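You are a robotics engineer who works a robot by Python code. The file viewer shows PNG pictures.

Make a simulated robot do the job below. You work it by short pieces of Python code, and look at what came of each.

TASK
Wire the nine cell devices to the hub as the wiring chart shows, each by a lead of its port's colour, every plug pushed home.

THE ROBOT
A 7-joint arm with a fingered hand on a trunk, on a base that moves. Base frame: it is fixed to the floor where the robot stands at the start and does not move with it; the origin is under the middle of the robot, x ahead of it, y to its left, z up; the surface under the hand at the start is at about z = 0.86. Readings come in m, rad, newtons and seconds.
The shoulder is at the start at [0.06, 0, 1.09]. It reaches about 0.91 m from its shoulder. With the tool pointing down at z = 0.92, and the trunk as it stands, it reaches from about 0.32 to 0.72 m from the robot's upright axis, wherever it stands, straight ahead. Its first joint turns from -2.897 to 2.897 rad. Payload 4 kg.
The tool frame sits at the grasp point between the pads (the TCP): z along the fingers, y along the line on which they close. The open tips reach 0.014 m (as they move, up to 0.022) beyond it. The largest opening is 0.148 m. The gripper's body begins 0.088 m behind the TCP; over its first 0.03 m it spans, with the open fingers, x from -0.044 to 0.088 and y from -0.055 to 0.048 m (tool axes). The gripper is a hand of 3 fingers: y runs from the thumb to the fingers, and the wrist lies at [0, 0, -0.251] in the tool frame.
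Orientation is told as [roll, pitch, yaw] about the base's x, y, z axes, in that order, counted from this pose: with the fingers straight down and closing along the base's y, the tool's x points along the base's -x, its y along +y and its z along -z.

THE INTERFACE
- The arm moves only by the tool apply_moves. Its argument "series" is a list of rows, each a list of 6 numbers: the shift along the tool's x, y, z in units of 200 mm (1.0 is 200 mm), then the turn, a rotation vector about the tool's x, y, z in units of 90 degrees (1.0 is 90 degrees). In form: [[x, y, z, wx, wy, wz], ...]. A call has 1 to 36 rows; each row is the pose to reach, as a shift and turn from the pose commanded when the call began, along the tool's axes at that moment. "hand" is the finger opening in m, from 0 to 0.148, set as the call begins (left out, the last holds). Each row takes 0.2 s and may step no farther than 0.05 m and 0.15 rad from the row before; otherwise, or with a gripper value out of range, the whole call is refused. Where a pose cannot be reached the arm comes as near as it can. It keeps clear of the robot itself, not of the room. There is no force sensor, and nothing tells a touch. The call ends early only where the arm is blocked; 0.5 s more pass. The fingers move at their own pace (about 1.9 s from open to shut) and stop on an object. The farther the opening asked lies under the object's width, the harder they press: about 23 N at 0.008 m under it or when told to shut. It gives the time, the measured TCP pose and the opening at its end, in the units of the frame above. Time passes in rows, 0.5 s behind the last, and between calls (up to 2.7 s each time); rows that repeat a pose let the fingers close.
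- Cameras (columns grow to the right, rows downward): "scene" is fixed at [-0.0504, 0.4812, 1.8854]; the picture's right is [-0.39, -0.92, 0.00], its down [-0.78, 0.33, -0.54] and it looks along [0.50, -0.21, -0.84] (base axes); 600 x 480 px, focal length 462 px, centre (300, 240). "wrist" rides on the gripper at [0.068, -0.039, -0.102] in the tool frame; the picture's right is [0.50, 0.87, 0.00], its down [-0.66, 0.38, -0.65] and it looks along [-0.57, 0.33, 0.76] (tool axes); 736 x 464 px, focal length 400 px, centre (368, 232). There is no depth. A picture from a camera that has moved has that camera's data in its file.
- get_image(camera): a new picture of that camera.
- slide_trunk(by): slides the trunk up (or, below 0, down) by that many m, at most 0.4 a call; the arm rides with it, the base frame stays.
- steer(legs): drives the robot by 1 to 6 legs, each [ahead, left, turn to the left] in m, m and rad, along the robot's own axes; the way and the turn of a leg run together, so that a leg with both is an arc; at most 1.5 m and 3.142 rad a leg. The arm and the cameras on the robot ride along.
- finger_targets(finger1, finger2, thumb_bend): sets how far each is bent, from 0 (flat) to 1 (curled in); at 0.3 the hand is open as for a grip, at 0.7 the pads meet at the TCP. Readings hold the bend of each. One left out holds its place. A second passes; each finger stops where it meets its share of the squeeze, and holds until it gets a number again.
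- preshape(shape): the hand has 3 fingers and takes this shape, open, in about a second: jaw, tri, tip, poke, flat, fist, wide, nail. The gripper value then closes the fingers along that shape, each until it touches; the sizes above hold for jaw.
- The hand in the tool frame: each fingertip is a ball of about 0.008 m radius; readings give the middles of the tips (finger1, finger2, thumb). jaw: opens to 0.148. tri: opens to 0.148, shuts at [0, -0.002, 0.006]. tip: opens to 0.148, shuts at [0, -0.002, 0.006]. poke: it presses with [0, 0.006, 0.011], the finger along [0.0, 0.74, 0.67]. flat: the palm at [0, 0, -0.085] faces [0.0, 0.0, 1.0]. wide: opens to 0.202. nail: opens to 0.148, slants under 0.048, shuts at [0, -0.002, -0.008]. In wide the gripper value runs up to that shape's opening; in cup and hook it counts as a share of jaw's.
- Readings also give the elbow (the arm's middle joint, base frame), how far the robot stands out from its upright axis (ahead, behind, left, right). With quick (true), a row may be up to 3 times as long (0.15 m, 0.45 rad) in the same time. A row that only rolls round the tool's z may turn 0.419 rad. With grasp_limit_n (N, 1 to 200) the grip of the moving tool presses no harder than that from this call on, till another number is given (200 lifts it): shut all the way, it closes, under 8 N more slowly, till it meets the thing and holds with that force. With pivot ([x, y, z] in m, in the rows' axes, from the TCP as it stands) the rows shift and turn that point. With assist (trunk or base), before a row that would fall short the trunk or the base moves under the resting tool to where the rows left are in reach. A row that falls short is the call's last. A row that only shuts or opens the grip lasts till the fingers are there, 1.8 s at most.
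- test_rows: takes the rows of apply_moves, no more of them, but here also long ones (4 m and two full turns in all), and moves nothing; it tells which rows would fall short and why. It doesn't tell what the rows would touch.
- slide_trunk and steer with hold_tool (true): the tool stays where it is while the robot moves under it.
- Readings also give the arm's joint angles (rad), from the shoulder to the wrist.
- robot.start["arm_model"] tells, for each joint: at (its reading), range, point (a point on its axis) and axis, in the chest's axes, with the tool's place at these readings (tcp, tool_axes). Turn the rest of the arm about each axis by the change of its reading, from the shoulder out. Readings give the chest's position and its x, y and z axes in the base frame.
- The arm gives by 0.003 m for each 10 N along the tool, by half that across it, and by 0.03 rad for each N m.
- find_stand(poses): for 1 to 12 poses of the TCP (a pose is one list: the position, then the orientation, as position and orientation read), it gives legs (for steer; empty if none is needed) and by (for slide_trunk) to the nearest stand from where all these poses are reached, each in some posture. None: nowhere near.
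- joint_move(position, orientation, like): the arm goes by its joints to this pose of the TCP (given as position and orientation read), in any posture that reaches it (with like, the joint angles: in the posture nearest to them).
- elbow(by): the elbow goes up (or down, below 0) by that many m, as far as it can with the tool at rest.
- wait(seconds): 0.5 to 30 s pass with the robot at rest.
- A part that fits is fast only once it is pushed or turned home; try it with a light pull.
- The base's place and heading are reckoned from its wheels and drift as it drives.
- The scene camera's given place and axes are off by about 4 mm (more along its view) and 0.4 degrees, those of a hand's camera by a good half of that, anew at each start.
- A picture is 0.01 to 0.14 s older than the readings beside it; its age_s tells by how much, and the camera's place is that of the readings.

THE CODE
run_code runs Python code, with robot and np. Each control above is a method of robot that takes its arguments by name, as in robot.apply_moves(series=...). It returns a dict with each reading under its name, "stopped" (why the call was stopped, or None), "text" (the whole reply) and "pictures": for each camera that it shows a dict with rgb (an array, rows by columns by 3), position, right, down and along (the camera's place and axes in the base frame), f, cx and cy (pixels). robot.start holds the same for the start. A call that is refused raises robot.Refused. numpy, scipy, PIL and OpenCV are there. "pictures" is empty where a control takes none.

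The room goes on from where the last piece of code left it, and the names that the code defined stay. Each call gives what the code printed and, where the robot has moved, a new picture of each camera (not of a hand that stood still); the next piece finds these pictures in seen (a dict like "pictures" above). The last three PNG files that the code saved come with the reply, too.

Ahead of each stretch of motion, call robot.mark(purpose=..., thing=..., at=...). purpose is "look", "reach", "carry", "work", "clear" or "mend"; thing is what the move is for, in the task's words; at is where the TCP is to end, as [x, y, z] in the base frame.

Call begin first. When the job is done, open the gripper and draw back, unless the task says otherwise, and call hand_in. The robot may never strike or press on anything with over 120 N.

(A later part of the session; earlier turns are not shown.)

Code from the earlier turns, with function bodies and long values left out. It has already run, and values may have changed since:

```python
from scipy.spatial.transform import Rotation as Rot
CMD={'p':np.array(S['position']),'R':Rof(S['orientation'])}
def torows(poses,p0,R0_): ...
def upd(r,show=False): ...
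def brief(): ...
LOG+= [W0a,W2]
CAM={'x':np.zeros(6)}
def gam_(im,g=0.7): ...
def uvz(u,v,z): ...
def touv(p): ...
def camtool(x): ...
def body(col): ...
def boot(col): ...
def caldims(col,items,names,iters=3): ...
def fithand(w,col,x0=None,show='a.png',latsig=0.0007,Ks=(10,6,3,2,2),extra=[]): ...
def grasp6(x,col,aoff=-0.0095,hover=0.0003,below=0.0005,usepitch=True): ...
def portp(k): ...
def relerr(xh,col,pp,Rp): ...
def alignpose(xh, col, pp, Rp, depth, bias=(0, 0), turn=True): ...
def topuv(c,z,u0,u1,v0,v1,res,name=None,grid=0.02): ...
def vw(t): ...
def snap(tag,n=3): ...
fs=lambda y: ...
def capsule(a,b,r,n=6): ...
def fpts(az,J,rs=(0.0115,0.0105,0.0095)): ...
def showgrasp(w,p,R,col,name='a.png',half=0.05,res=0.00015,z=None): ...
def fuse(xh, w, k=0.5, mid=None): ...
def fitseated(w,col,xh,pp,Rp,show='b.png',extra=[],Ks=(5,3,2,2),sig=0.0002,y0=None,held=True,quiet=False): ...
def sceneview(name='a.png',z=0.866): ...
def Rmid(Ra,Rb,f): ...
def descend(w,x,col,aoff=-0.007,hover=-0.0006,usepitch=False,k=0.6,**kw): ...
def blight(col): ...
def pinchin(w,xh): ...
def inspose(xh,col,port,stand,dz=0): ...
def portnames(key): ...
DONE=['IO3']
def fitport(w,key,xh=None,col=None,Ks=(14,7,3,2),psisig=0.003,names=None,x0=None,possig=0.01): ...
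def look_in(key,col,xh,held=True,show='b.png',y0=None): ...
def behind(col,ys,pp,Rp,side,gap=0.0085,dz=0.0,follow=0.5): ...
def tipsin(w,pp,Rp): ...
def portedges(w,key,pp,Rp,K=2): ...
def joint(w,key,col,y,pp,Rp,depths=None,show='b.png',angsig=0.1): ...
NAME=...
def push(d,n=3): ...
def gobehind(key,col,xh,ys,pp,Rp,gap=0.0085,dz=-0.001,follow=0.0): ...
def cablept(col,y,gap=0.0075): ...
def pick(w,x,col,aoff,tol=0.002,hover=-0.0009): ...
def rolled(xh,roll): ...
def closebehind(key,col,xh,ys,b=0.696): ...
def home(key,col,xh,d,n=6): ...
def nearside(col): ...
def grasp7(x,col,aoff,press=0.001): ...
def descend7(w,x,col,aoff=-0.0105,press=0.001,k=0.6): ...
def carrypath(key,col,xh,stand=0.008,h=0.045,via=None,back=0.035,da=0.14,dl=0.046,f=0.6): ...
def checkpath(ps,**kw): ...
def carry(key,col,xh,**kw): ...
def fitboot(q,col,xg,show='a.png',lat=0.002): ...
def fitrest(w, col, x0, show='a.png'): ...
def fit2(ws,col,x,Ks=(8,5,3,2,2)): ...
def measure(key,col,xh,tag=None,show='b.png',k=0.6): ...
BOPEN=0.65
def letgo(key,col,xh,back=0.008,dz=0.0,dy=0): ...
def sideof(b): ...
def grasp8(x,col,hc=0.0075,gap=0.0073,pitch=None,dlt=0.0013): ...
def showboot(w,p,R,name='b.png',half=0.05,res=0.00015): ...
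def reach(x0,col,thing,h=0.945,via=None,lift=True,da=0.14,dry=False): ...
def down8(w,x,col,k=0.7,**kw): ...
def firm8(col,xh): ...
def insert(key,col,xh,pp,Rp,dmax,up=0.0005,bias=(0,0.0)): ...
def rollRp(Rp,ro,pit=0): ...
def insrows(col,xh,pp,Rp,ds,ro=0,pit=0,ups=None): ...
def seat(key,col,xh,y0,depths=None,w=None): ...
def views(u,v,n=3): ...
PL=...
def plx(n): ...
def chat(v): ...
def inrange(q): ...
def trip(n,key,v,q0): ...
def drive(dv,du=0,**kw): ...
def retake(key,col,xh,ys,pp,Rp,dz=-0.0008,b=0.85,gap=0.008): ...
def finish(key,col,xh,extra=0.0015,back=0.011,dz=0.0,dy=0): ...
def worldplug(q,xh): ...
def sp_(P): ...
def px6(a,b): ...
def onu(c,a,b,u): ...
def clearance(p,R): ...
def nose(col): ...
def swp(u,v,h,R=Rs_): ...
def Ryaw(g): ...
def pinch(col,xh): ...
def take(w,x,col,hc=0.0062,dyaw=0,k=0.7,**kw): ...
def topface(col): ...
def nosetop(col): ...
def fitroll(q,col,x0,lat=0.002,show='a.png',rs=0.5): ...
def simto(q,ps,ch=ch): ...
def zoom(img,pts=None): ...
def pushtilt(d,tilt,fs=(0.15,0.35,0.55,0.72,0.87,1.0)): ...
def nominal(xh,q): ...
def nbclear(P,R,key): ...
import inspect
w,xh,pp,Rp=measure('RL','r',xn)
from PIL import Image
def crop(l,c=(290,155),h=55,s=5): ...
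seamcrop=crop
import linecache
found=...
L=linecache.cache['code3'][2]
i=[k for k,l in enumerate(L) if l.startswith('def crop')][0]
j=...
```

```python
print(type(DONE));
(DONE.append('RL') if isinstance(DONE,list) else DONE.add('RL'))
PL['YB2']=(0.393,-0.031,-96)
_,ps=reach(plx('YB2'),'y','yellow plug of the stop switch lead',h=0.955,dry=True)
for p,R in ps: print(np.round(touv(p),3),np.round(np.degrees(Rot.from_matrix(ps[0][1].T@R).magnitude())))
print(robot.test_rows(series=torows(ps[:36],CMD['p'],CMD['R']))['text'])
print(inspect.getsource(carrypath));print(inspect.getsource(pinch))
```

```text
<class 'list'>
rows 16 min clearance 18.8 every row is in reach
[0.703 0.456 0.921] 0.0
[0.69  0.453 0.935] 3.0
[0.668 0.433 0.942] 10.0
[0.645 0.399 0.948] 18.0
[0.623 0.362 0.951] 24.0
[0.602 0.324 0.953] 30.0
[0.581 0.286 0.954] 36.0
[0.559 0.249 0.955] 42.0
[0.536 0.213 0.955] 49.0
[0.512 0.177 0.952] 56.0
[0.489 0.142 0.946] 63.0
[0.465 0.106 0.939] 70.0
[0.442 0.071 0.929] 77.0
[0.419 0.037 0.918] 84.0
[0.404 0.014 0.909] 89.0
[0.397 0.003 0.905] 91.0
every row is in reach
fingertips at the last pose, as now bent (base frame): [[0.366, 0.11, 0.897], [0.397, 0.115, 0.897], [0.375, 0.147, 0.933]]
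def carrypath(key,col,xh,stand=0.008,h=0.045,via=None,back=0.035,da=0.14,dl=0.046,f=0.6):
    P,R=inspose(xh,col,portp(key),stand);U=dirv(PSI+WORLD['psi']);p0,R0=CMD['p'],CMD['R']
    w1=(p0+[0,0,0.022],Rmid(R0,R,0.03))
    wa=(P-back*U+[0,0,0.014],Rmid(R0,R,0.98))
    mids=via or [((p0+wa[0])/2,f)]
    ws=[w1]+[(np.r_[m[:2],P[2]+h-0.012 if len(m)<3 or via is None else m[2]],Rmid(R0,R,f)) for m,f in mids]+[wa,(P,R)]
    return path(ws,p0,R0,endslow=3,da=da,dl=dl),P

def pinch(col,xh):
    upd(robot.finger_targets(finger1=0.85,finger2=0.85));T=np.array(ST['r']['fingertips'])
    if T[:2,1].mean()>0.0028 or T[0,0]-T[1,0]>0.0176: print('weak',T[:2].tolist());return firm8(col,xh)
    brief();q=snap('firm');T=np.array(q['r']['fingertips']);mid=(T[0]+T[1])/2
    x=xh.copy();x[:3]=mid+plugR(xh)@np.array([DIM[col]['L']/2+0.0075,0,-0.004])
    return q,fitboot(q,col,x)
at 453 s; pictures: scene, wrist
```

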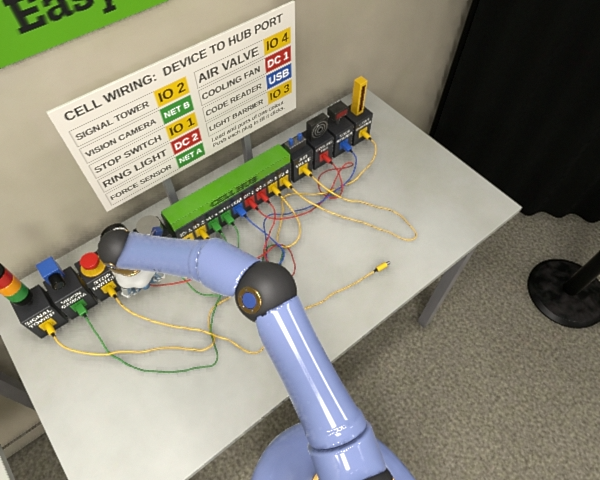

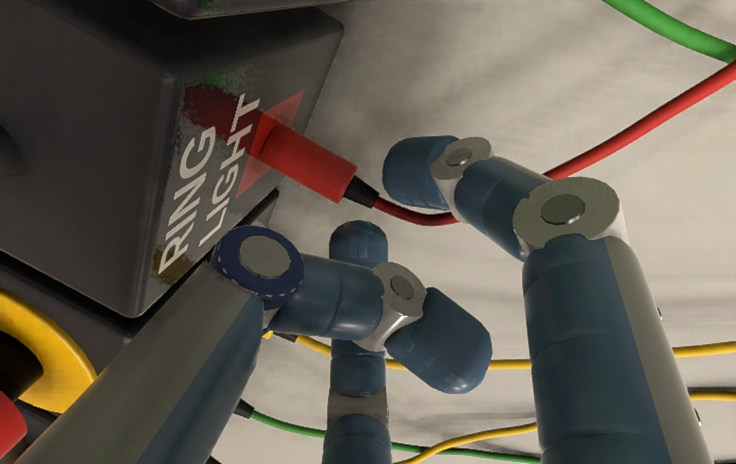

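```python
w,x=reach(plx('YB2'),'y','yellow plug of the stop switch lead',h=0.955)
```

```text
rows 16 min clearance 18.8 every row is in reach
t 456.6 p [0.3816 0.1057 0.9048] err mm [-0.3 -0.9 -0.1] rot [ 0.004  0.004 -0.005] q [ 0.72  0.6   0.38  1.84  2.3  -0.71  1.64] chest [-0.1073, 0.3813, 1.0899] bend [0.65, 0.65, 1.0] tips [[0.0151, 0.008, 0.0061], [-0.0166, 0.0076, 0.0068], [-0.0004, 0.0279, -0.0376]]
plug y [0.3861 0.0745 0.867 ] above rest mm -0.6 yaw -1.413 pitch,roll deg [-0.2 -0. ] [(101, 1.0), (36, 0.97), (30, 1.0)]
at 457 s; pictures: scene, wrist, a.png, b.png
```

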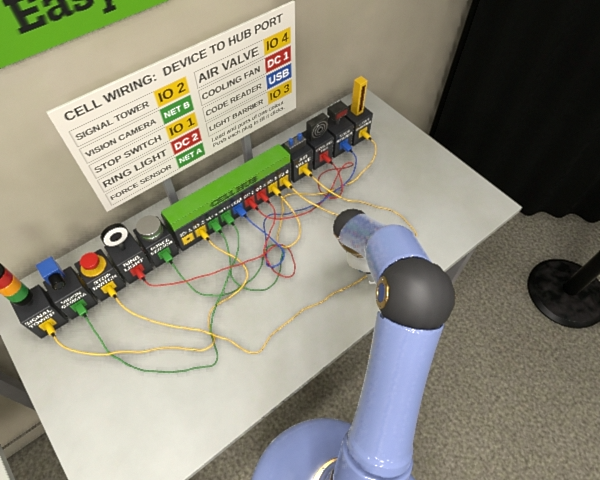

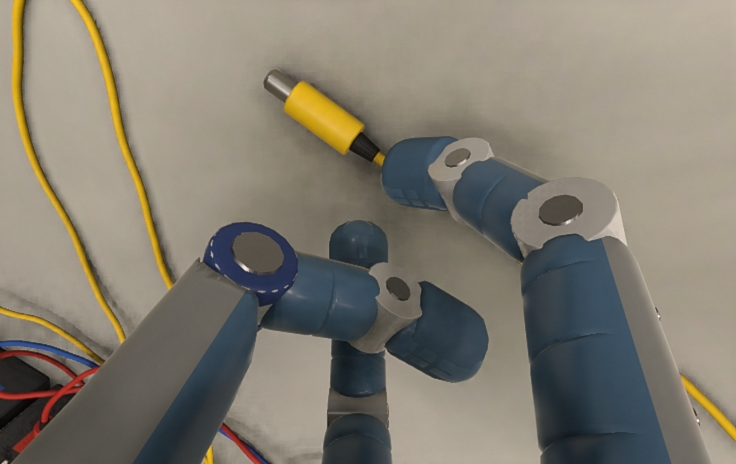

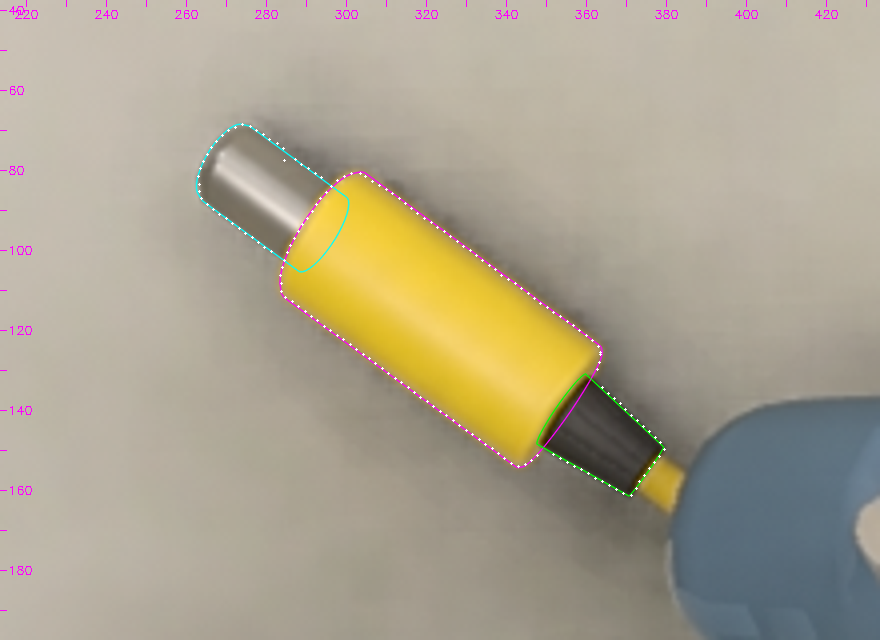

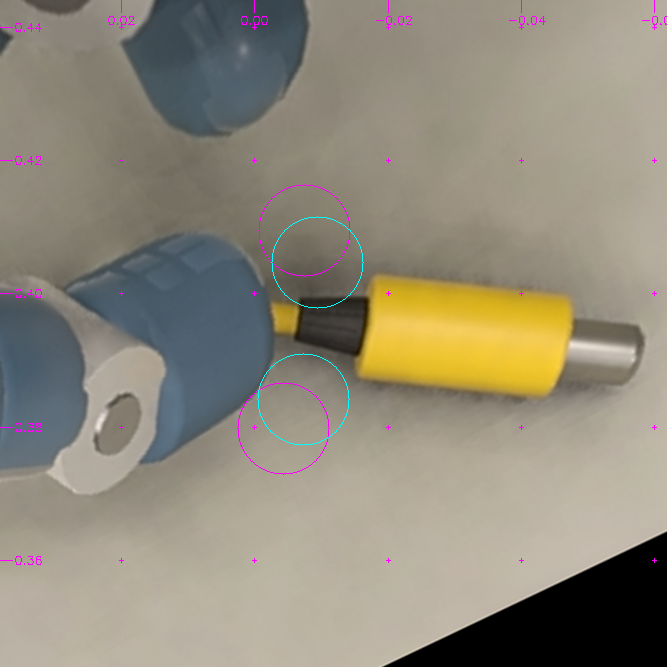

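```python
q,xh=take(w,x,'y',hc=0.0055)
```

```text
rows 4 min clearance 291.5 every row is in reach
t 457.8 p [0.3829 0.092  0.8776] err mm [-0.7 -0.4  3.2] rot [-0.001  0.001 -0.   ] q [ 0.71  0.66  0.34  1.82  2.25 -0.66  1.66] chest [-0.1077, 0.3817, 1.0901] bend [0.66, 0.66, 0.99] tips [[0.0135, 0.0068, 0.0047], [-0.0147, 0.0072, 0.0042], [0.0001, 0.0282, -0.0389]]
hand: centre(G) mm [19.4  0.2 -7.5] ypr [0.3 8.5 0. ] pinch in plug mm [-23.    0.6   3.6] half gap 14.1 tip(G) [44.9  0.3 -3.7] [(110, 0.99), (44, 0.91), (18, 1.0)]
first contact at [-21.5  -0.    2.5]
weak [[0.0086, 0.0048, 0.0038], [-0.0072, 0.0028, 0.0026]]
t 459.8 p [0.3833 0.0901 0.8744] err mm [-0.3 -2.3  0. ] rot [-0.002  0.003 -0.   ] q [ 0.71  0.67  0.33  1.82  2.24 -0.66  1.67] chest [-0.1072, 0.3813, 1.0899] bend [0.71, 0.72, 1.0] tips [[0.0091, 0.0007, 0.0022], [-0.0085, 0.0, 0.0022], [-0.0003, 0.0284, -0.042]]
hand: centre(G) mm [22.6 -1.4 -1.3] ypr [-0.2  7.3  0. ] pinch in plug mm [-21.7   1.    1.9] half gap 8.8 tip(G) [48.  -1.4  2. ] [(114, 0.99), (45, 0.98), (3, 0.33)]
at 460 s; pictures: scene, wrist, a.png
```

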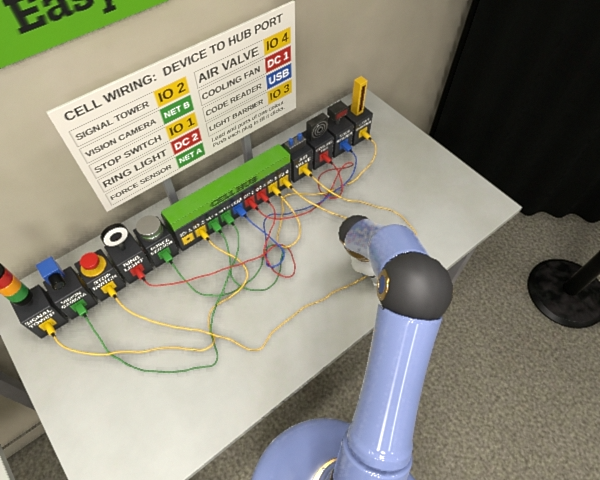

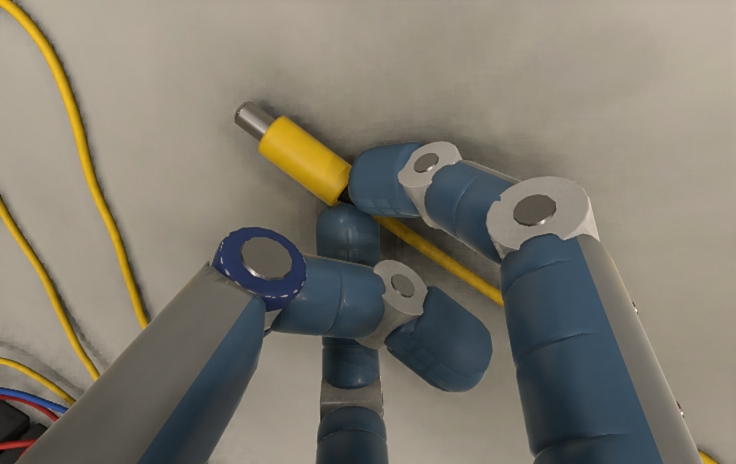

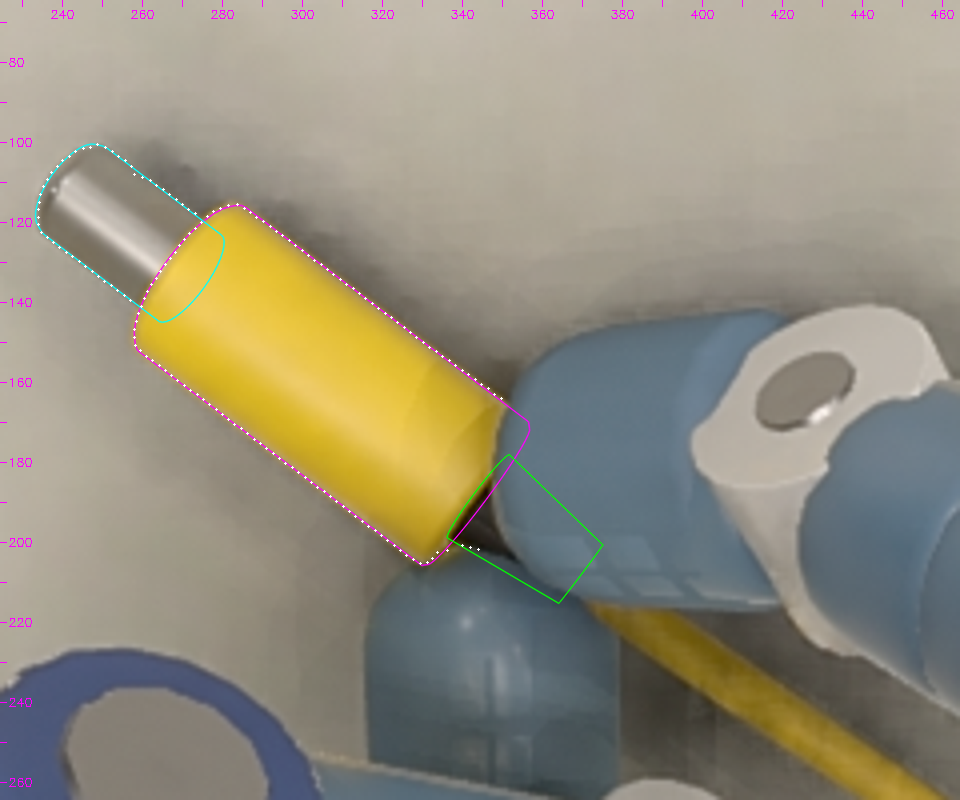

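```python
w,xh,pp,Rp=carry('IO1','y',nominal(xh,q),stand=0.008,back=0.03,via=[(uvz(0.47,0.05,0.945),0.35),(uvz(0.575,0.19,0.955),0.72),(uvz(0.635,0.295,0.938),0.93)],dl=0.04)
```

```text
rows 17 min clearance 37.5 every row is in reach
t 463.8 p [0.5827 0.4824 0.9054] err mm [ 1.7 -0.1 -1.6] rot [ 0.002 -0.     0.   ] q [ 0.38  0.98  0.88  1.42  2.17 -0.78  0.47] chest [-0.1073, 0.3814, 1.0902] bend [0.71, 0.72, 1.0] tips [[0.0091, 0.0007, 0.0022], [-0.0071, -0.0004, 0.0025], [-0.0003, 0.0284, -0.042]]
hand: centre(G) mm [24.  -0.1 -3.7] ypr [-2.3  9.1  0. ] pinch in plug mm [-22.4  -1.8   5.2] half gap 8.1 tip(G) [49.4 -1.1  0.3] [(112, 0.95), (44, 0.8), (4, 1.0)]
port IO1 shift uvz mm [-0.1 -1.   0.9] rot [ 0.      0.0002 -0.0005] {'IO1': (92, 1.0)}
tip from socket (in, left, up) mm [-8.23 -2.45  0.44] ypr [-2.1  0.2 -0.2]
at 464 s; pictures: scene, wrist, b.png
```

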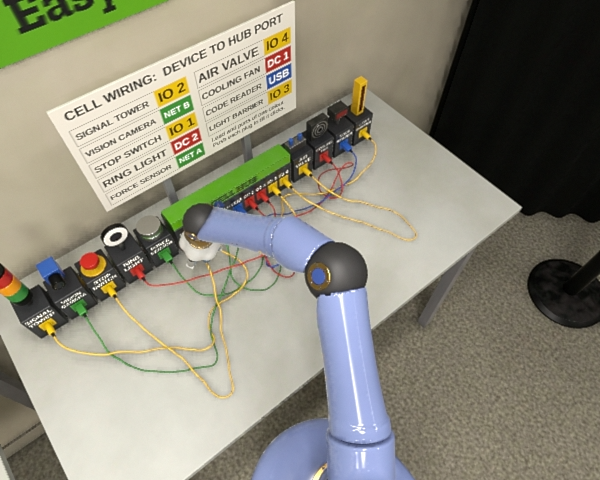

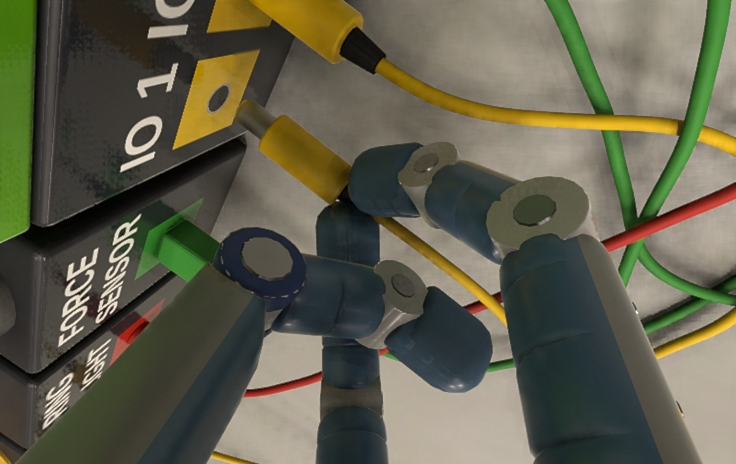

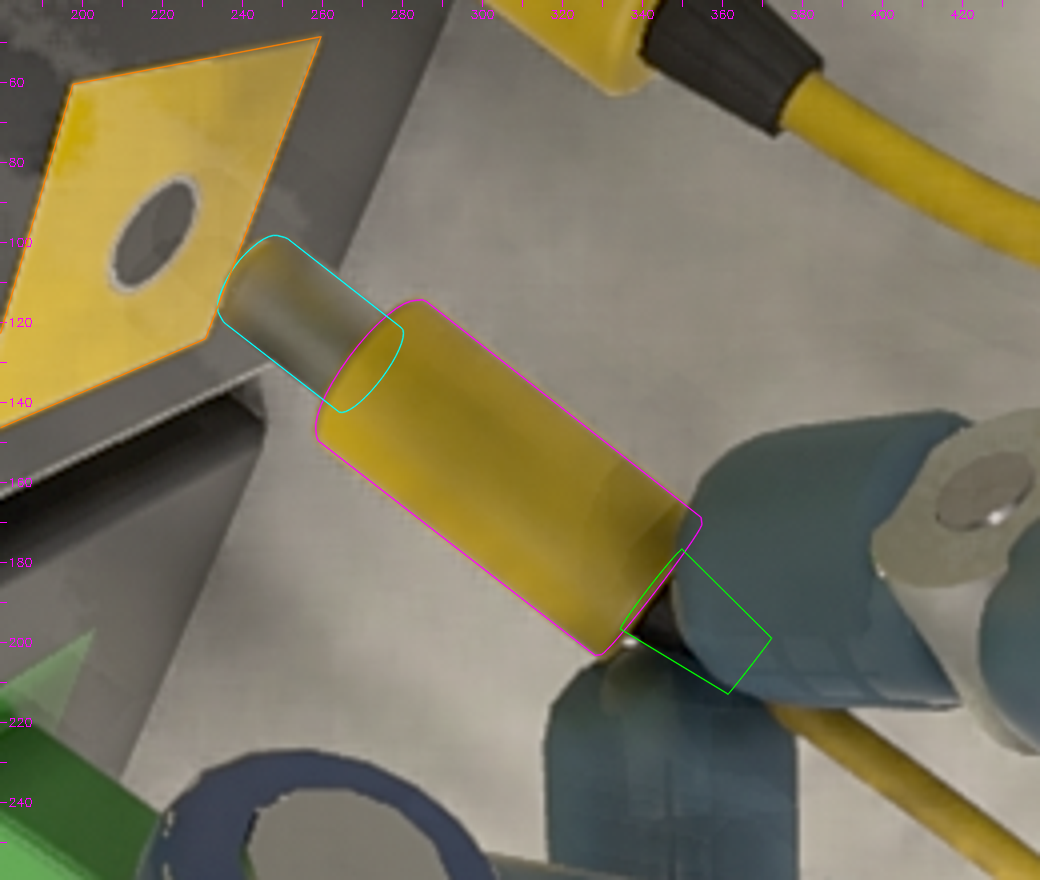

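```python
insert('IO1','y',xh,pp,Rp,0.0105,up=0.0005)
w,ys,pp,Rp=seat('IO1','y',xh,[(0.002,0.0),(0.006,0.05),(0.0105,0)]);print('cable',(cablept('y',ys)*1e3).round(1))
```

```text
clearance {'f1': 34.0, 'f2': 35.3, 'th': 18.6, 'cam': 26.7, 'palm': 28.0}
rows 6 min clearance 18.6 every row is in reach
t 465.2 p [0.5962 0.4874 0.9062] err mm [-2.7 -0.7 -1. ] rot [ 0.002  0.003 -0.001] q [ 0.35  1.03  0.9   1.31  2.18 -0.83  0.38] chest [-0.1076, 0.3813, 1.0902] bend [0.71, 0.71, 1.0] tips [[0.0091, 0.0019, 0.002], [-0.0075, 0.0005, 0.0018], [-0.0003, 0.0284, -0.042]]
port IO1 shift uvz mm [ 0.5 -0.9  1.1] rot [-0.      0.0002 -0.0002] {'IO1': (74, 1.0)}
seated: depth mm 6.0 of 11.8 off [0. 0.] ypr [-4.3  3.9 -0. ] pinch in plug [-20.7  -2.8   7.4] [(100, 0.93), (29, 0.83), (3, 0.67)]
joint: depth 5.93 off [0.02 0.02] ypr [-3.9  3.5 -0. ] port shift [ 0.1  0.2 -0.3] cost 25.1 [98, 29, 3] {'IO1': 111}
tips [[-41.3, -8.2, 4.5], [-40.7, 8.4, 5.3]]
cable [-41.    2.8  -2.5]
at 465 s; pictures: scene, wrist, b.png
```

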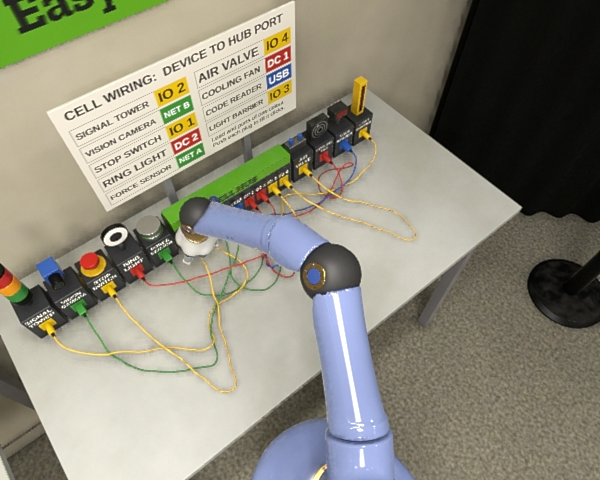

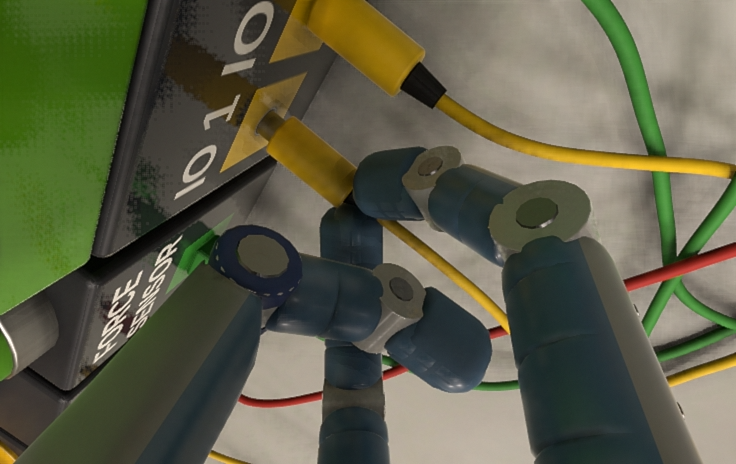

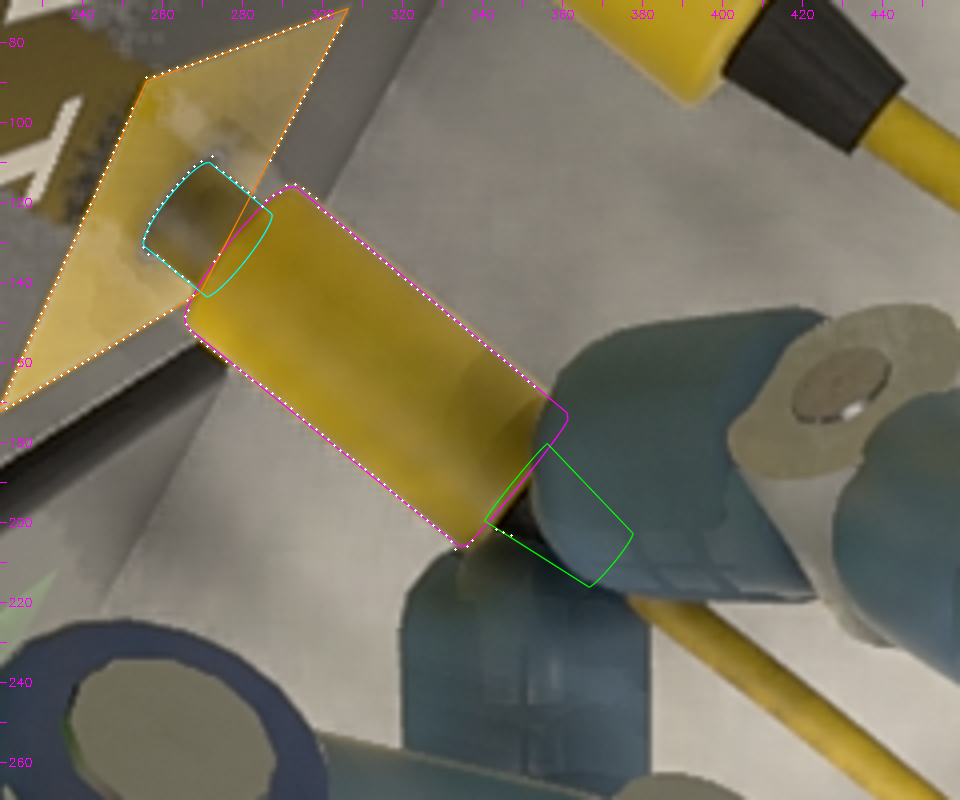

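```python
robot.mark(purpose='work',thing='plug into '+NAME['IO1'],at=list(map(float,CMD['p'])))
upd(robot.finger_targets(finger1=BOPEN,finger2=BOPEN));brief()
w,ys,pp,Rp=seat('IO1','y',xh,[(0.006,0.05),(0.006,0.12)]);print('cable',(cablept('y',ys)*1e3).round(1))
```

```text
t 466.5 p [0.5971 0.4884 0.9065] err mm [-1.8  0.3 -0.7] rot [-0.001 -0.002 -0.003] q [ 0.35  1.03  0.9   1.31  2.18 -0.83  0.38] chest [-0.1072, 0.3814, 1.0902] bend [0.65, 0.65, 1.0] tips [[0.0145, 0.0078, 0.0057], [-0.0147, 0.0097, 0.0061], [0.0008, 0.0279, -0.039]]
port IO1 shift uvz mm [0.3 0.3 1.3] rot [-0.      0.0002 -0.0002] {'IO1': (75, 1.0)}
seated: depth mm 5.9 of 11.8 off [0. 0.] ypr [-3.6  2.6 -0. ] pinch in plug [-25.2  -2.    0.4] [(110, 0.92), (29, 0.97), (37, 0.38)]
joint: depth 5.89 off [0.04 0.02] ypr [-3.3  2.4 -0. ] port shift [ 0.1  0.2 -0.2] cost 35.4 [110, 29, 37] {'IO1': 110}
tips [[-43.7, -13.8, -1.0], [-46.5, 15.3, -1.9]]
cable [-41.1   2.4  -1.7]
at 466 s; pictures: scene, wrist, b.png
```

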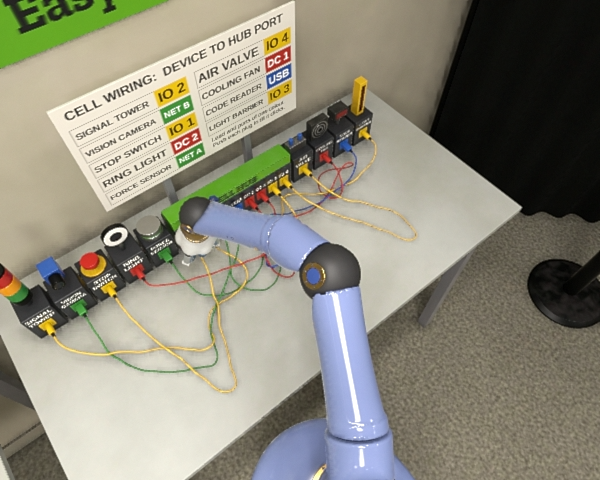

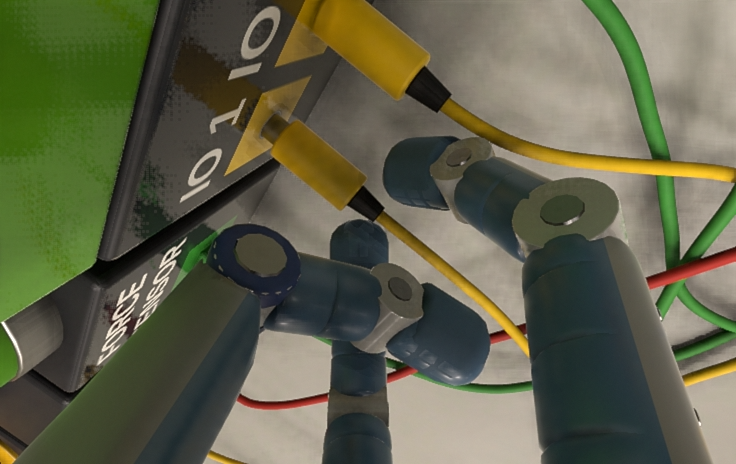

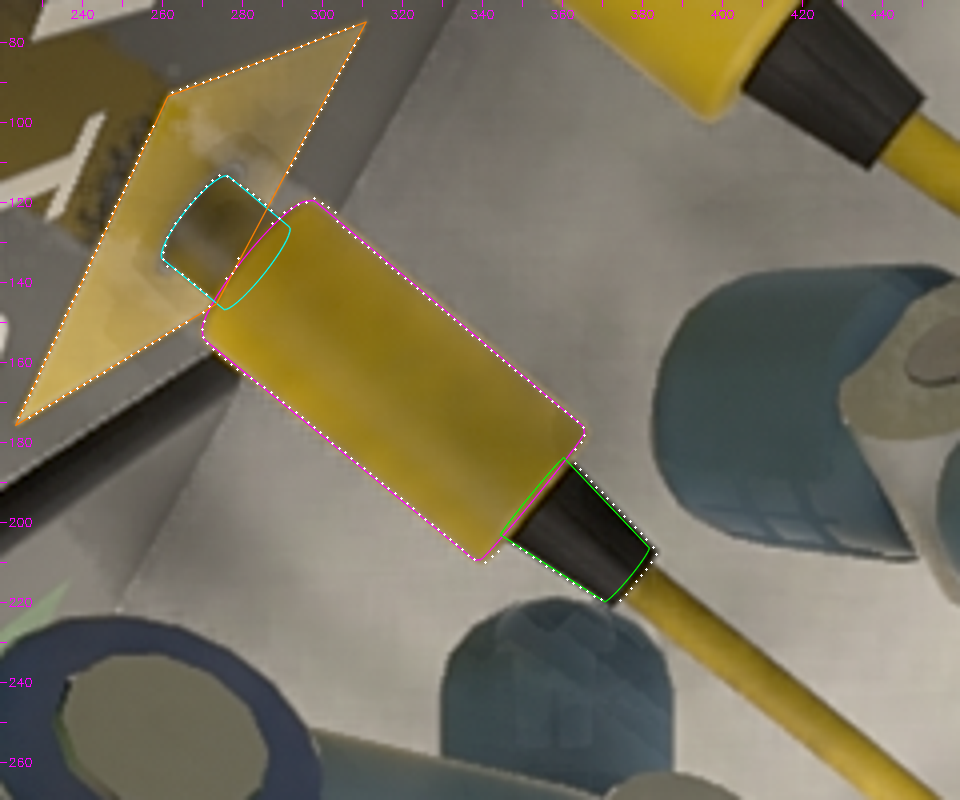

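```python
crop(gam_(w['rgb']),230,85,400,235,6,'a.png');
```

```text
at 466 s; pictures: a.png
```

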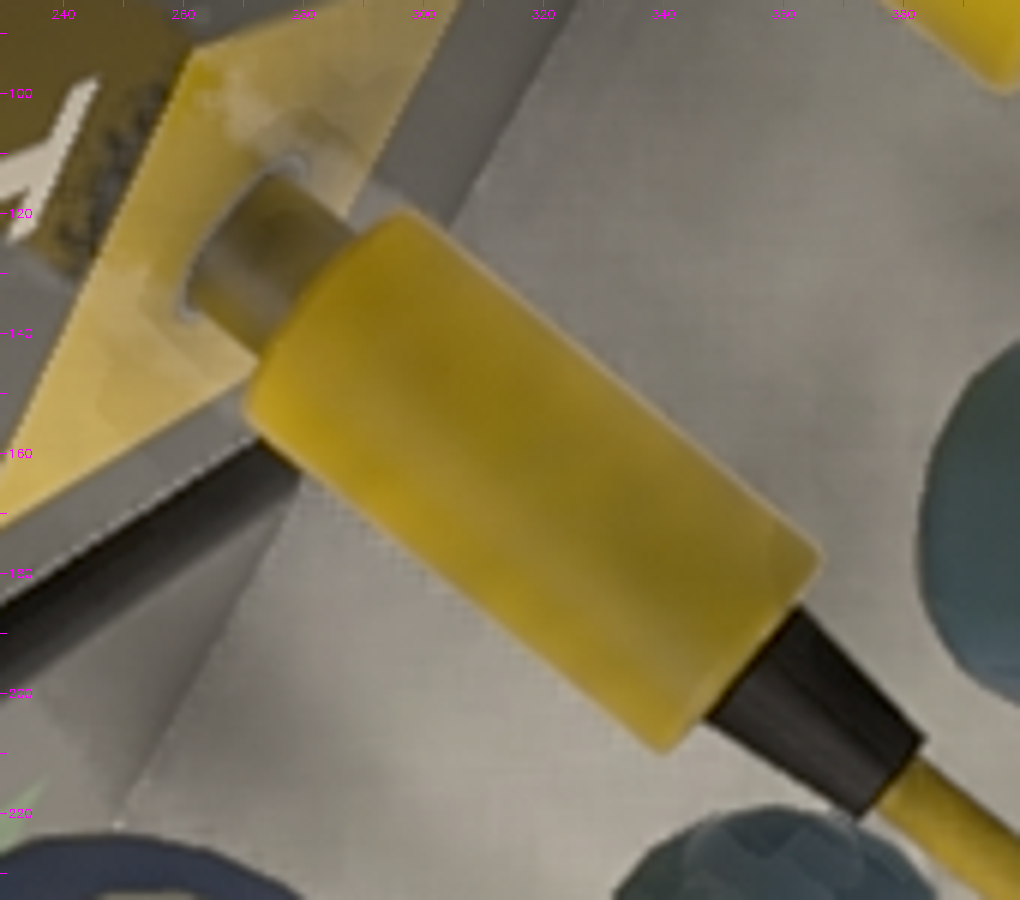

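```python
for yy in ([0.0058,0,0,-0.02,0.0,0],[0.0055,0,0,0.0,-0.03,0],[0.006,0,0,-0.06,0.045,0]):
    y=np.array(yy,float);p2=pp.copy()
    for it in range(3):
        z=joint(w,'IO1','y',y,p2,Rp,show='b.png' if yy[0]==0.0058 else None);y=z[:6];p2=p2+z[6:9]
    print('-> cable',(cablept('y',y)*1e3).round(1),'port total shift',(Rp.T@(p2-pp)*1e3).round(1),'tips',tipsin(w,p2,Rp).tolist())
```

```text
joint: depth 5.87 off [0.05 0.03] ypr [-3.2  2.2 -0. ] port shift [ 0.  0. -0.] cost 35.8 [111, 28, 38] {'IO1': 110}
joint: depth 5.90 off [0.04 0.02] ypr [-3.4  2.5 -0. ] port shift [ 0.  0. -0.] cost 31.9 [109, 29, 31] {'IO1': 109}
joint: depth 5.89 off [0.04 0.02] ypr [-3.4  2.5 -0. ] port shift [-0. -0.  0.] cost 32.6 [109, 29, 32] {'IO1': 109}
-> cable [-41.1   2.5  -1.7] port total shift [ 0.  0. -0.] tips [[-43.7, -13.8, -1.0], [-46.5, 15.3, -1.9]]
joint: depth 5.82 off [0.04 0.02] ypr [-3.1  1.9 -0. ] port shift [-0. -0.  0.] cost 38.2 [111, 28, 38] {'IO1': 110}
joint: depth 5.87 off [0.04 0.02] ypr [-3.3  2.4 -0. ] port shift [ 0.  0. -0.] cost 35.8 [110, 29, 37] {'IO1': 110}
joint: depth 5.88 off [0.04 0.02] ypr [-3.3  2.3 -0. ] port shift [ 0.  0. -0.] cost 35.4 [110, 29, 37] {'IO1': 109}
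-> cable [-41.1   2.4  -1.7] port total shift [ 0.  0. -0.] tips [[-43.7, -13.8, -1.0], [-46.5, 15.3, -1.9]]
joint: depth 5.90 off [0.04 0.02] ypr [-3.4  2.4 -0. ] port shift [ 0.  0. -0.] cost 33.0 [110, 29, 30] {'IO1': 109}
joint: depth 5.90 off [0.04 0.02] ypr [-3.4  2.4 -0. ] port shift [-0. -0.  0.] cost 33.3 [110, 29, 31] {'IO1': 109}
joint: depth 5.88 off [0.04 0.02] ypr [-3.3  2.4 -0. ] port shift [-0. -0.  0.] cost 34.9 [110, 29, 36] {'IO1': 109}
-> cable [-41.1   2.4  -1.7] port total shift [ 0.  0. -0.] tips [[-43.7, -13.8, -1.0], [-46.5, 15.3, -1.9]]
at 466 s; pictures: b.png
```

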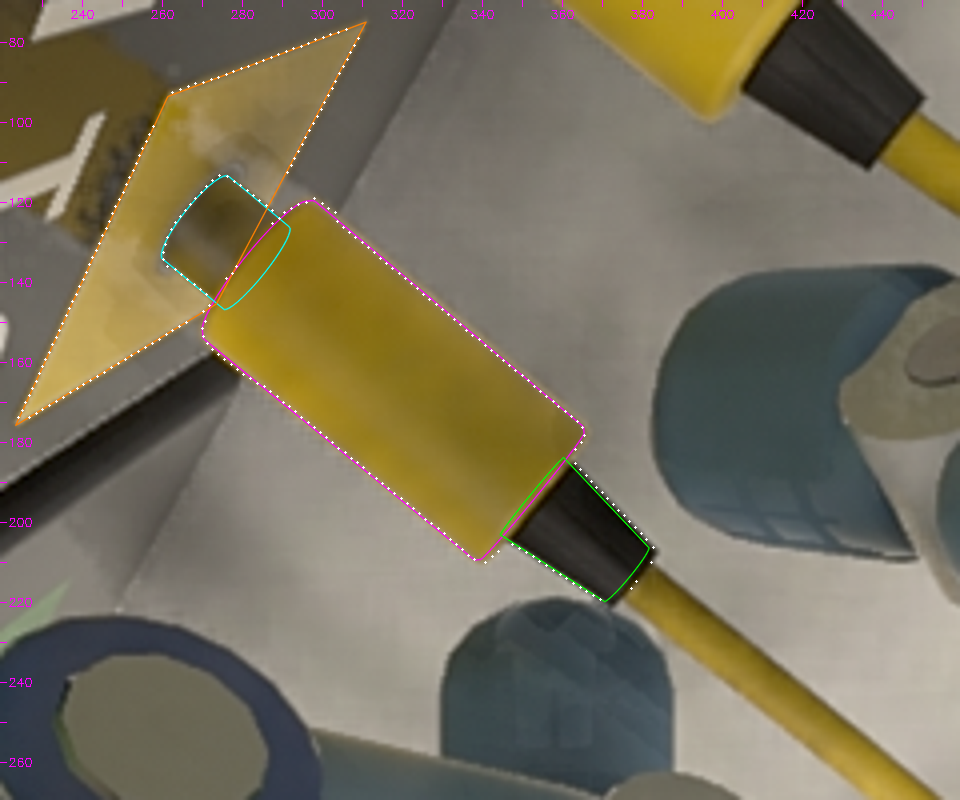

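```python
src=inspect.getsource(joint).replace('def joint(','def jointb(').replace('(1,0.7,0.5)','WT')
exec(src)
for WT in ((0.2,0.7,1.5),(0.5,0.7,1.5),(0.05,0.7,1.5)):
    y=ys.copy();p2=pp.copy()
    for it in range(3):
        z=jointb(w,'IO1','y',y,p2,Rp,show='b.png' if WT[0]==0.2 else None);y=z[:6];p2=p2+z[6:9]
    print(WT,'-> cable',(cablept('y',y)*1e3).round(1),'port total shift',(Rp.T@(p2-pp)*1e3).round(1),'tips',tipsin(w,p2,Rp).tolist())
    if WT[0]==0.2: yb,pb=y,p2
print('cam in port',(Rp.T@(camtool(CAM['x'])['position']-pp)*1e3).round(0))
```

```text
joint: depth 5.44 off [ 0.02 -0.01] ypr [-1.  -1.2  0. ] port shift [-0.1 -0.2  0.3] cost 11.2 [112, 29, 39] {'IO1': 111}
joint: depth 5.46 off [ 0.02 -0.01] ypr [-1.1 -1.1  0. ] port shift [-0. -0.  0.] cost 11.0 [112, 29, 39] {'IO1': 111}
joint: depth 5.46 off [ 0.02 -0.01] ypr [-1.1 -1.1  0. ] port shift [ 0.  0. -0.] cost 11.0 [112, 29, 39] {'IO1': 111}
(0.2, 0.7, 1.5) -> cable [-41.6   0.8   0.8] port total shift [-0.1 -0.2  0.3] tips [[-43.5, -13.6, -1.3], [-46.4, 15.5, -2.3]]
joint: depth 5.46 off [ 0.02 -0.  ] ypr [-1.1 -1.   0. ] port shift [-0.1 -0.2  0.3] cost 20.5 [112, 29, 39] {'IO1': 111}
joint: depth 5.48 off [ 0.02 -0.01] ypr [-1.2 -1.   0. ] port shift [-0. -0.  0.] cost 20.0 [112, 29, 39] {'IO1': 110}
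joint: depth 5.49 off [ 0.02 -0.01] ypr [-1.2 -0.9  0. ] port shift [-0. -0.  0.] cost 20.1 [112, 29, 39] {'IO1': 111}
(0.5, 0.7, 1.5) -> cable [-41.6   0.9   0.7] port total shift [-0.2 -0.3  0.4] tips [[-43.5, -13.6, -1.4], [-46.3, 15.5, -2.3]]
joint: depth 5.43 off [ 0.02 -0.01] ypr [-1.  -1.2  0. ] port shift [-0.1 -0.2  0.3] cost 9.6 [112, 29, 39] {'IO1': 111}
joint: depth 5.45 off [ 0.02 -0.01] ypr [-1.  -1.2  0. ] port shift [-0. -0.  0.] cost 9.4 [112, 29, 39] {'IO1': 111}
joint: depth 5.45 off [ 0.02 -0.01] ypr [-1.  -1.2  0. ] port shift [-0. -0.  0.] cost 9.4 [112, 29, 39] {'IO1': 111}
(0.05, 0.7, 1.5) -> cable [-41.6   0.8   0.8] port total shift [-0.1 -0.2  0.3] tips [[-43.5, -13.6, -1.3], [-46.4, 15.5, -2.3]]
cam in port [-37. -66. 108.]
at 466 s; pictures: b.png
```

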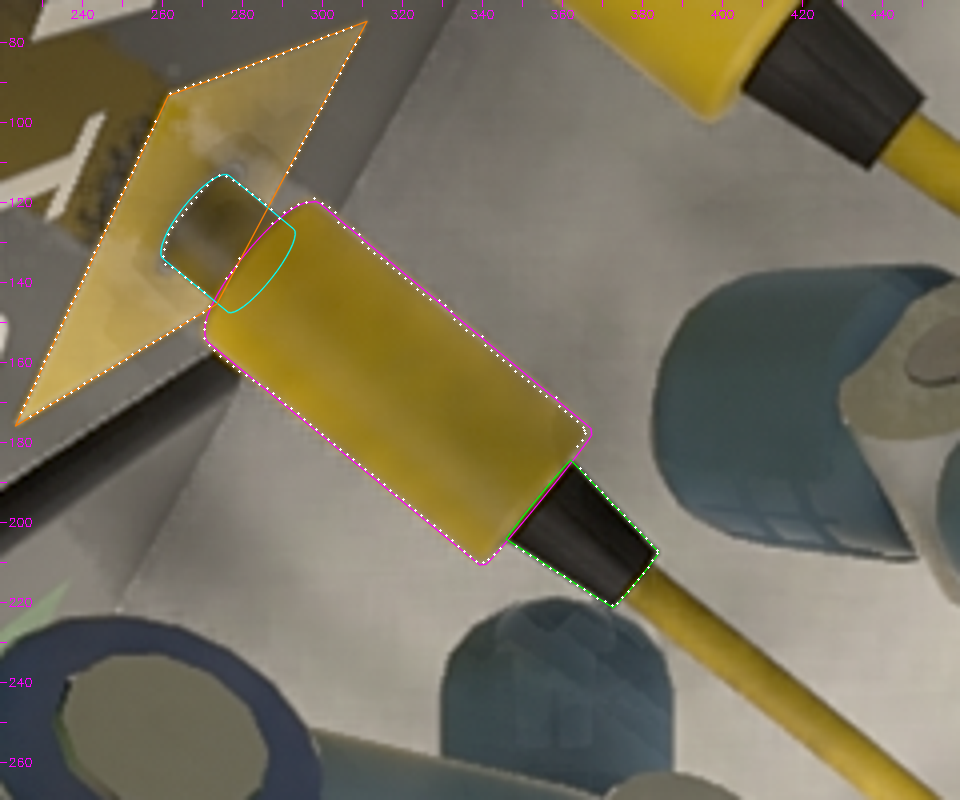

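```python
ysm=0.7*yb+0.3*ys;ppm=0.7*pb+0.3*pp
w,ys,pp,Rp=retake('IO1','y',xh,ysm,ppm,Rp,dz=-0.0002)
```

```text
[0.3325 0.4116 0.6399]
t 467.4 p [0.5981 0.4887 0.9089] err mm [-1.   0.2  1.1] rot [ 0.    -0.004 -0.003] q [ 0.35  1.03  0.9   1.31  2.18 -0.83  0.38] chest [-0.1072, 0.3814, 1.0902] bend [0.65, 0.65, 1.0] tips [[0.0145, 0.0078, 0.0057], [-0.0148, 0.0085, 0.0061], [0.0007, 0.0275, -0.0376]]
t 468.4 p [0.5976 0.4874 0.9075] err mm [-1.5 -1.1 -0.3] rot [-0.003  0.001 -0.002] q [ 0.35  1.03  0.9   1.31  2.19 -0.84  0.38] chest [-0.1075, 0.3812, 1.0902] bend [0.71, 0.71, 1.0] tips [[0.0095, 0.0028, 0.003], [-0.0087, 0.0027, 0.0032], [-0.0004, 0.0283, -0.0412]]
port IO1 shift uvz mm [ 0.  -0.1 -0.3] rot [-0.      0.0001  0.0001] {'IO1': (73, 1.0)}
seated: depth mm 6.6 of 11.8 off [0. 0.] ypr [-6.   0.9 -0. ] pinch in plug [-21.6  -3.8   4.6] [(93, 0.89), (27, 0.74), (13, 0.77)]
joint: depth 6.56 off [0.08 0.04] ypr [-5.7  0.8  0. ] port shift [ 0.   0.1 -0. ] cost 24.5 [93, 27, 12] {'IO1': 108}
tips [[-40.7, -8.6, 4.1], [-41.3, 9.6, 4.0]]
cable [-40.3   4.1  -0.5]
at 468 s; pictures: scene, wrist, b.png
```

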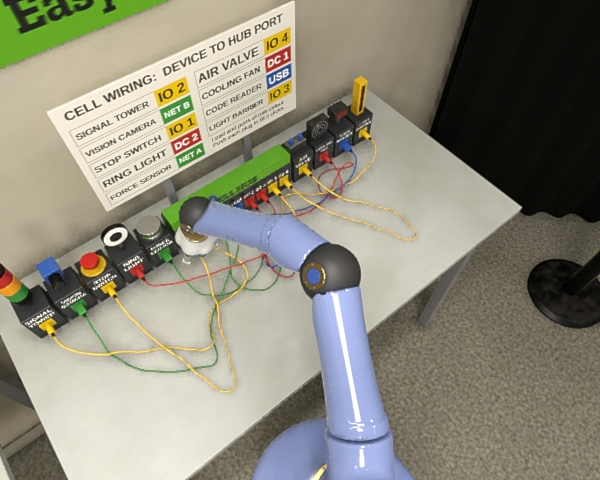

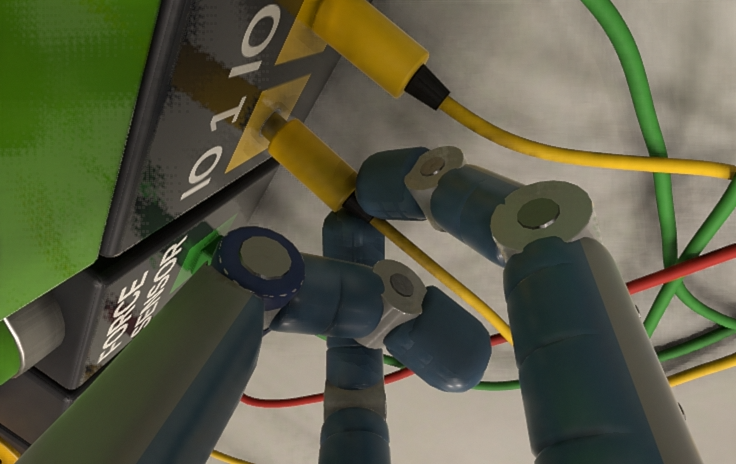

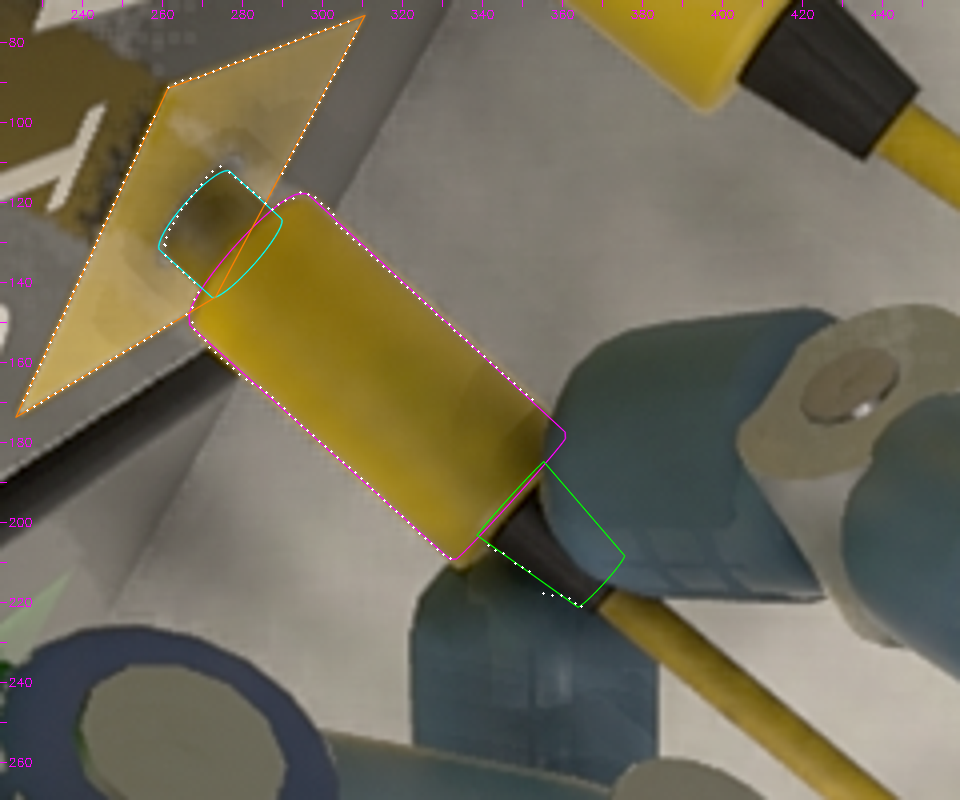

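```python
for WT,y0 in (((0.3,0.7,1.5),[0.0058,0,0,-0.012,-0.1,0]),((0.3,0.7,1.5),ys),((1,0.7,1.0),[0.0058,0,0,-0.012,-0.1,0])):
    y=np.array(y0,float);p2=pp.copy()
    for it in range(3):
        z=jointb(w,'IO1','y',y,p2,Rp,show='b.png' if WT[0]==0.3 and y0[4]==-0.1 else None);y=z[:6];p2=p2+z[6:9]
    print(WT,'-> cable',(cablept('y',y)*1e3).round(1),'port total shift',(Rp.T@(p2-pp)*1e3).round(1),'tips',tipsin(w,p2,Rp).tolist())
ii=[i for i,l in enumerate(LOG) if l['tag'] in('SSin','IO2in','STin')];print([(i,LOG[i]['tag'],LOG[i]['r']['fingertips'][:2]) for i in ii])
```

```text
joint: depth 5.39 off [0.06 0.04] ypr [-5.5  0.8 -0. ] port shift [-0. -0.  0.] cost 15.4 [97, 28, 11] {'IO1': 109}
joint: depth 5.38 off [0.06 0.03] ypr [-5.6  1.1 -0. ] port shift [ 0.  0. -0.] cost 15.9 [90, 30, 12] {'IO1': 110}
joint: depth 5.38 off [0.06 0.04] ypr [-5.6  1.1 -0. ] port shift [-0. -0.  0.] cost 15.8 [90, 30, 12] {'IO1': 110}
(0.3, 0.7, 1.5) -> cable [-41.5   4.2  -0.7] port total shift [-0. -0.  0.] tips [[-40.6, -8.6, 4.0], [-41.2, 9.6, 4.0]]
joint: depth 6.47 off [0.06 0.03] ypr [-5.7  0.8  0. ] port shift [-0.  -0.   0.1] cost 17.7 [93, 27, 12] {'IO1': 108}
joint: depth 6.47 off [0.05 0.03] ypr [-5.7  0.8  0. ] port shift [ 0.  0. -0.] cost 17.6 [93, 27, 12] {'IO1': 108}
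joint: depth 6.46 off [0.06 0.03] ypr [-5.7  0.8  0. ] port shift [ 0.  0. -0.] cost 14.2 [93, 27, 11] {'IO1': 108}
(0.3, 0.7, 1.5) -> cable [-40.4   4.1  -0.5] port total shift [-0. -0.  0.] tips [[-40.6, -8.6, 4.0], [-41.2, 9.6, 3.9]]
joint: depth 6.45 off [0.08 0.04] ypr [-5.4  0.4  0. ] port shift [ 0.  0. -0.] cost 28.2 [93, 26, 12] {'IO1': 109}
joint: depth 6.53 off [0.08 0.04] ypr [-5.6  0.7  0. ] port shift [-0. -0.  0.] cost 27.2 [93, 27, 12] {'IO1': 108}
joint: depth 6.54 off [0.08 0.04] ypr [-5.7  0.7  0. ] port shift [-0. -0.  0.] cost 27.2 [93, 27, 12] {'IO1': 108}
(1, 0.7, 1.0) -> cable [-40.4   4.1  -0.5] port total shift [-0. -0.  0.] tips [[-40.6, -8.6, 4.0], [-41.2, 9.6, 4.0]]
[(181, 'STin', [[0.0076, 0.0037, 0.0019], [-0.0059, 0.0014, 0.0025]]), (182, 'STin', [[0.0152, 0.0075, 0.0059], [-0.0153, 0.0089, 0.0049]]), (183, 'STin', [[0.0086, 0.0019, 0.001], [-0.0089, 0.0032, 0.001]]), (184, 'STin', [[0.0083, 0.0076, 0.0012], [-0.0094, 0.0064, 0.0016]]), (185, 'STin', [[0.0159, 0.0091, 0.0064], [-0.0156, 0.008, 0.0056]]), (190, 'IO2in', [[0.0068, 0.0022, 0.0023], [-0.0089, 0.0026, 0.0012]]), (191, 'IO2in', [[0.0072, 0.0064, 0.0032], [-0.0081, 0.0082, 0.0036]]), (192, 'IO2in', [[0.0147, 0.0093, 0.006], [-0.0157, 0.0089, 0.006]]), (193, 'IO2in', [[0.0072, 0.0027, 0.0035], [-0.0076, 0.002, 0.0031]]), (194, 'IO2in', [[0.0061, 0.0073, 0.0025], [-0.0061, 0.0086, 0.0032]]), (195, 'IO2in', [[0.015, 0.0083, 0.0067], [-0.0151, 0.009, 0.0062]]), (214, 'SSin', [[0.0084, 0.0018, 0.0024], [-0.0059, 0.0011, 0.0008]]), (215, 'SSin', [[0.0149, 0.0078, 0.0052], [-0.0149, 0.0078, 0.0065]]), (216, 'SSin', [[0.0077, 0.0018, 0.0023], [-0.0081, 0.0015, 0.0005]]), (217, 'SSin', [[0.0075, 0.0073, 0.0016], [-0.0071, 0.0078, 0.0027]]), (218, 'SSin', [[0.0075, 0.0073, 0.0016], [-0.0071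, 0.0078, 0.0027]]), (219, 'SSin', [[0.0153, 0.0076, 0.0058], [-0.0155, 0.0086, 0.0054]])]
at 468 s; pictures: b.png
```

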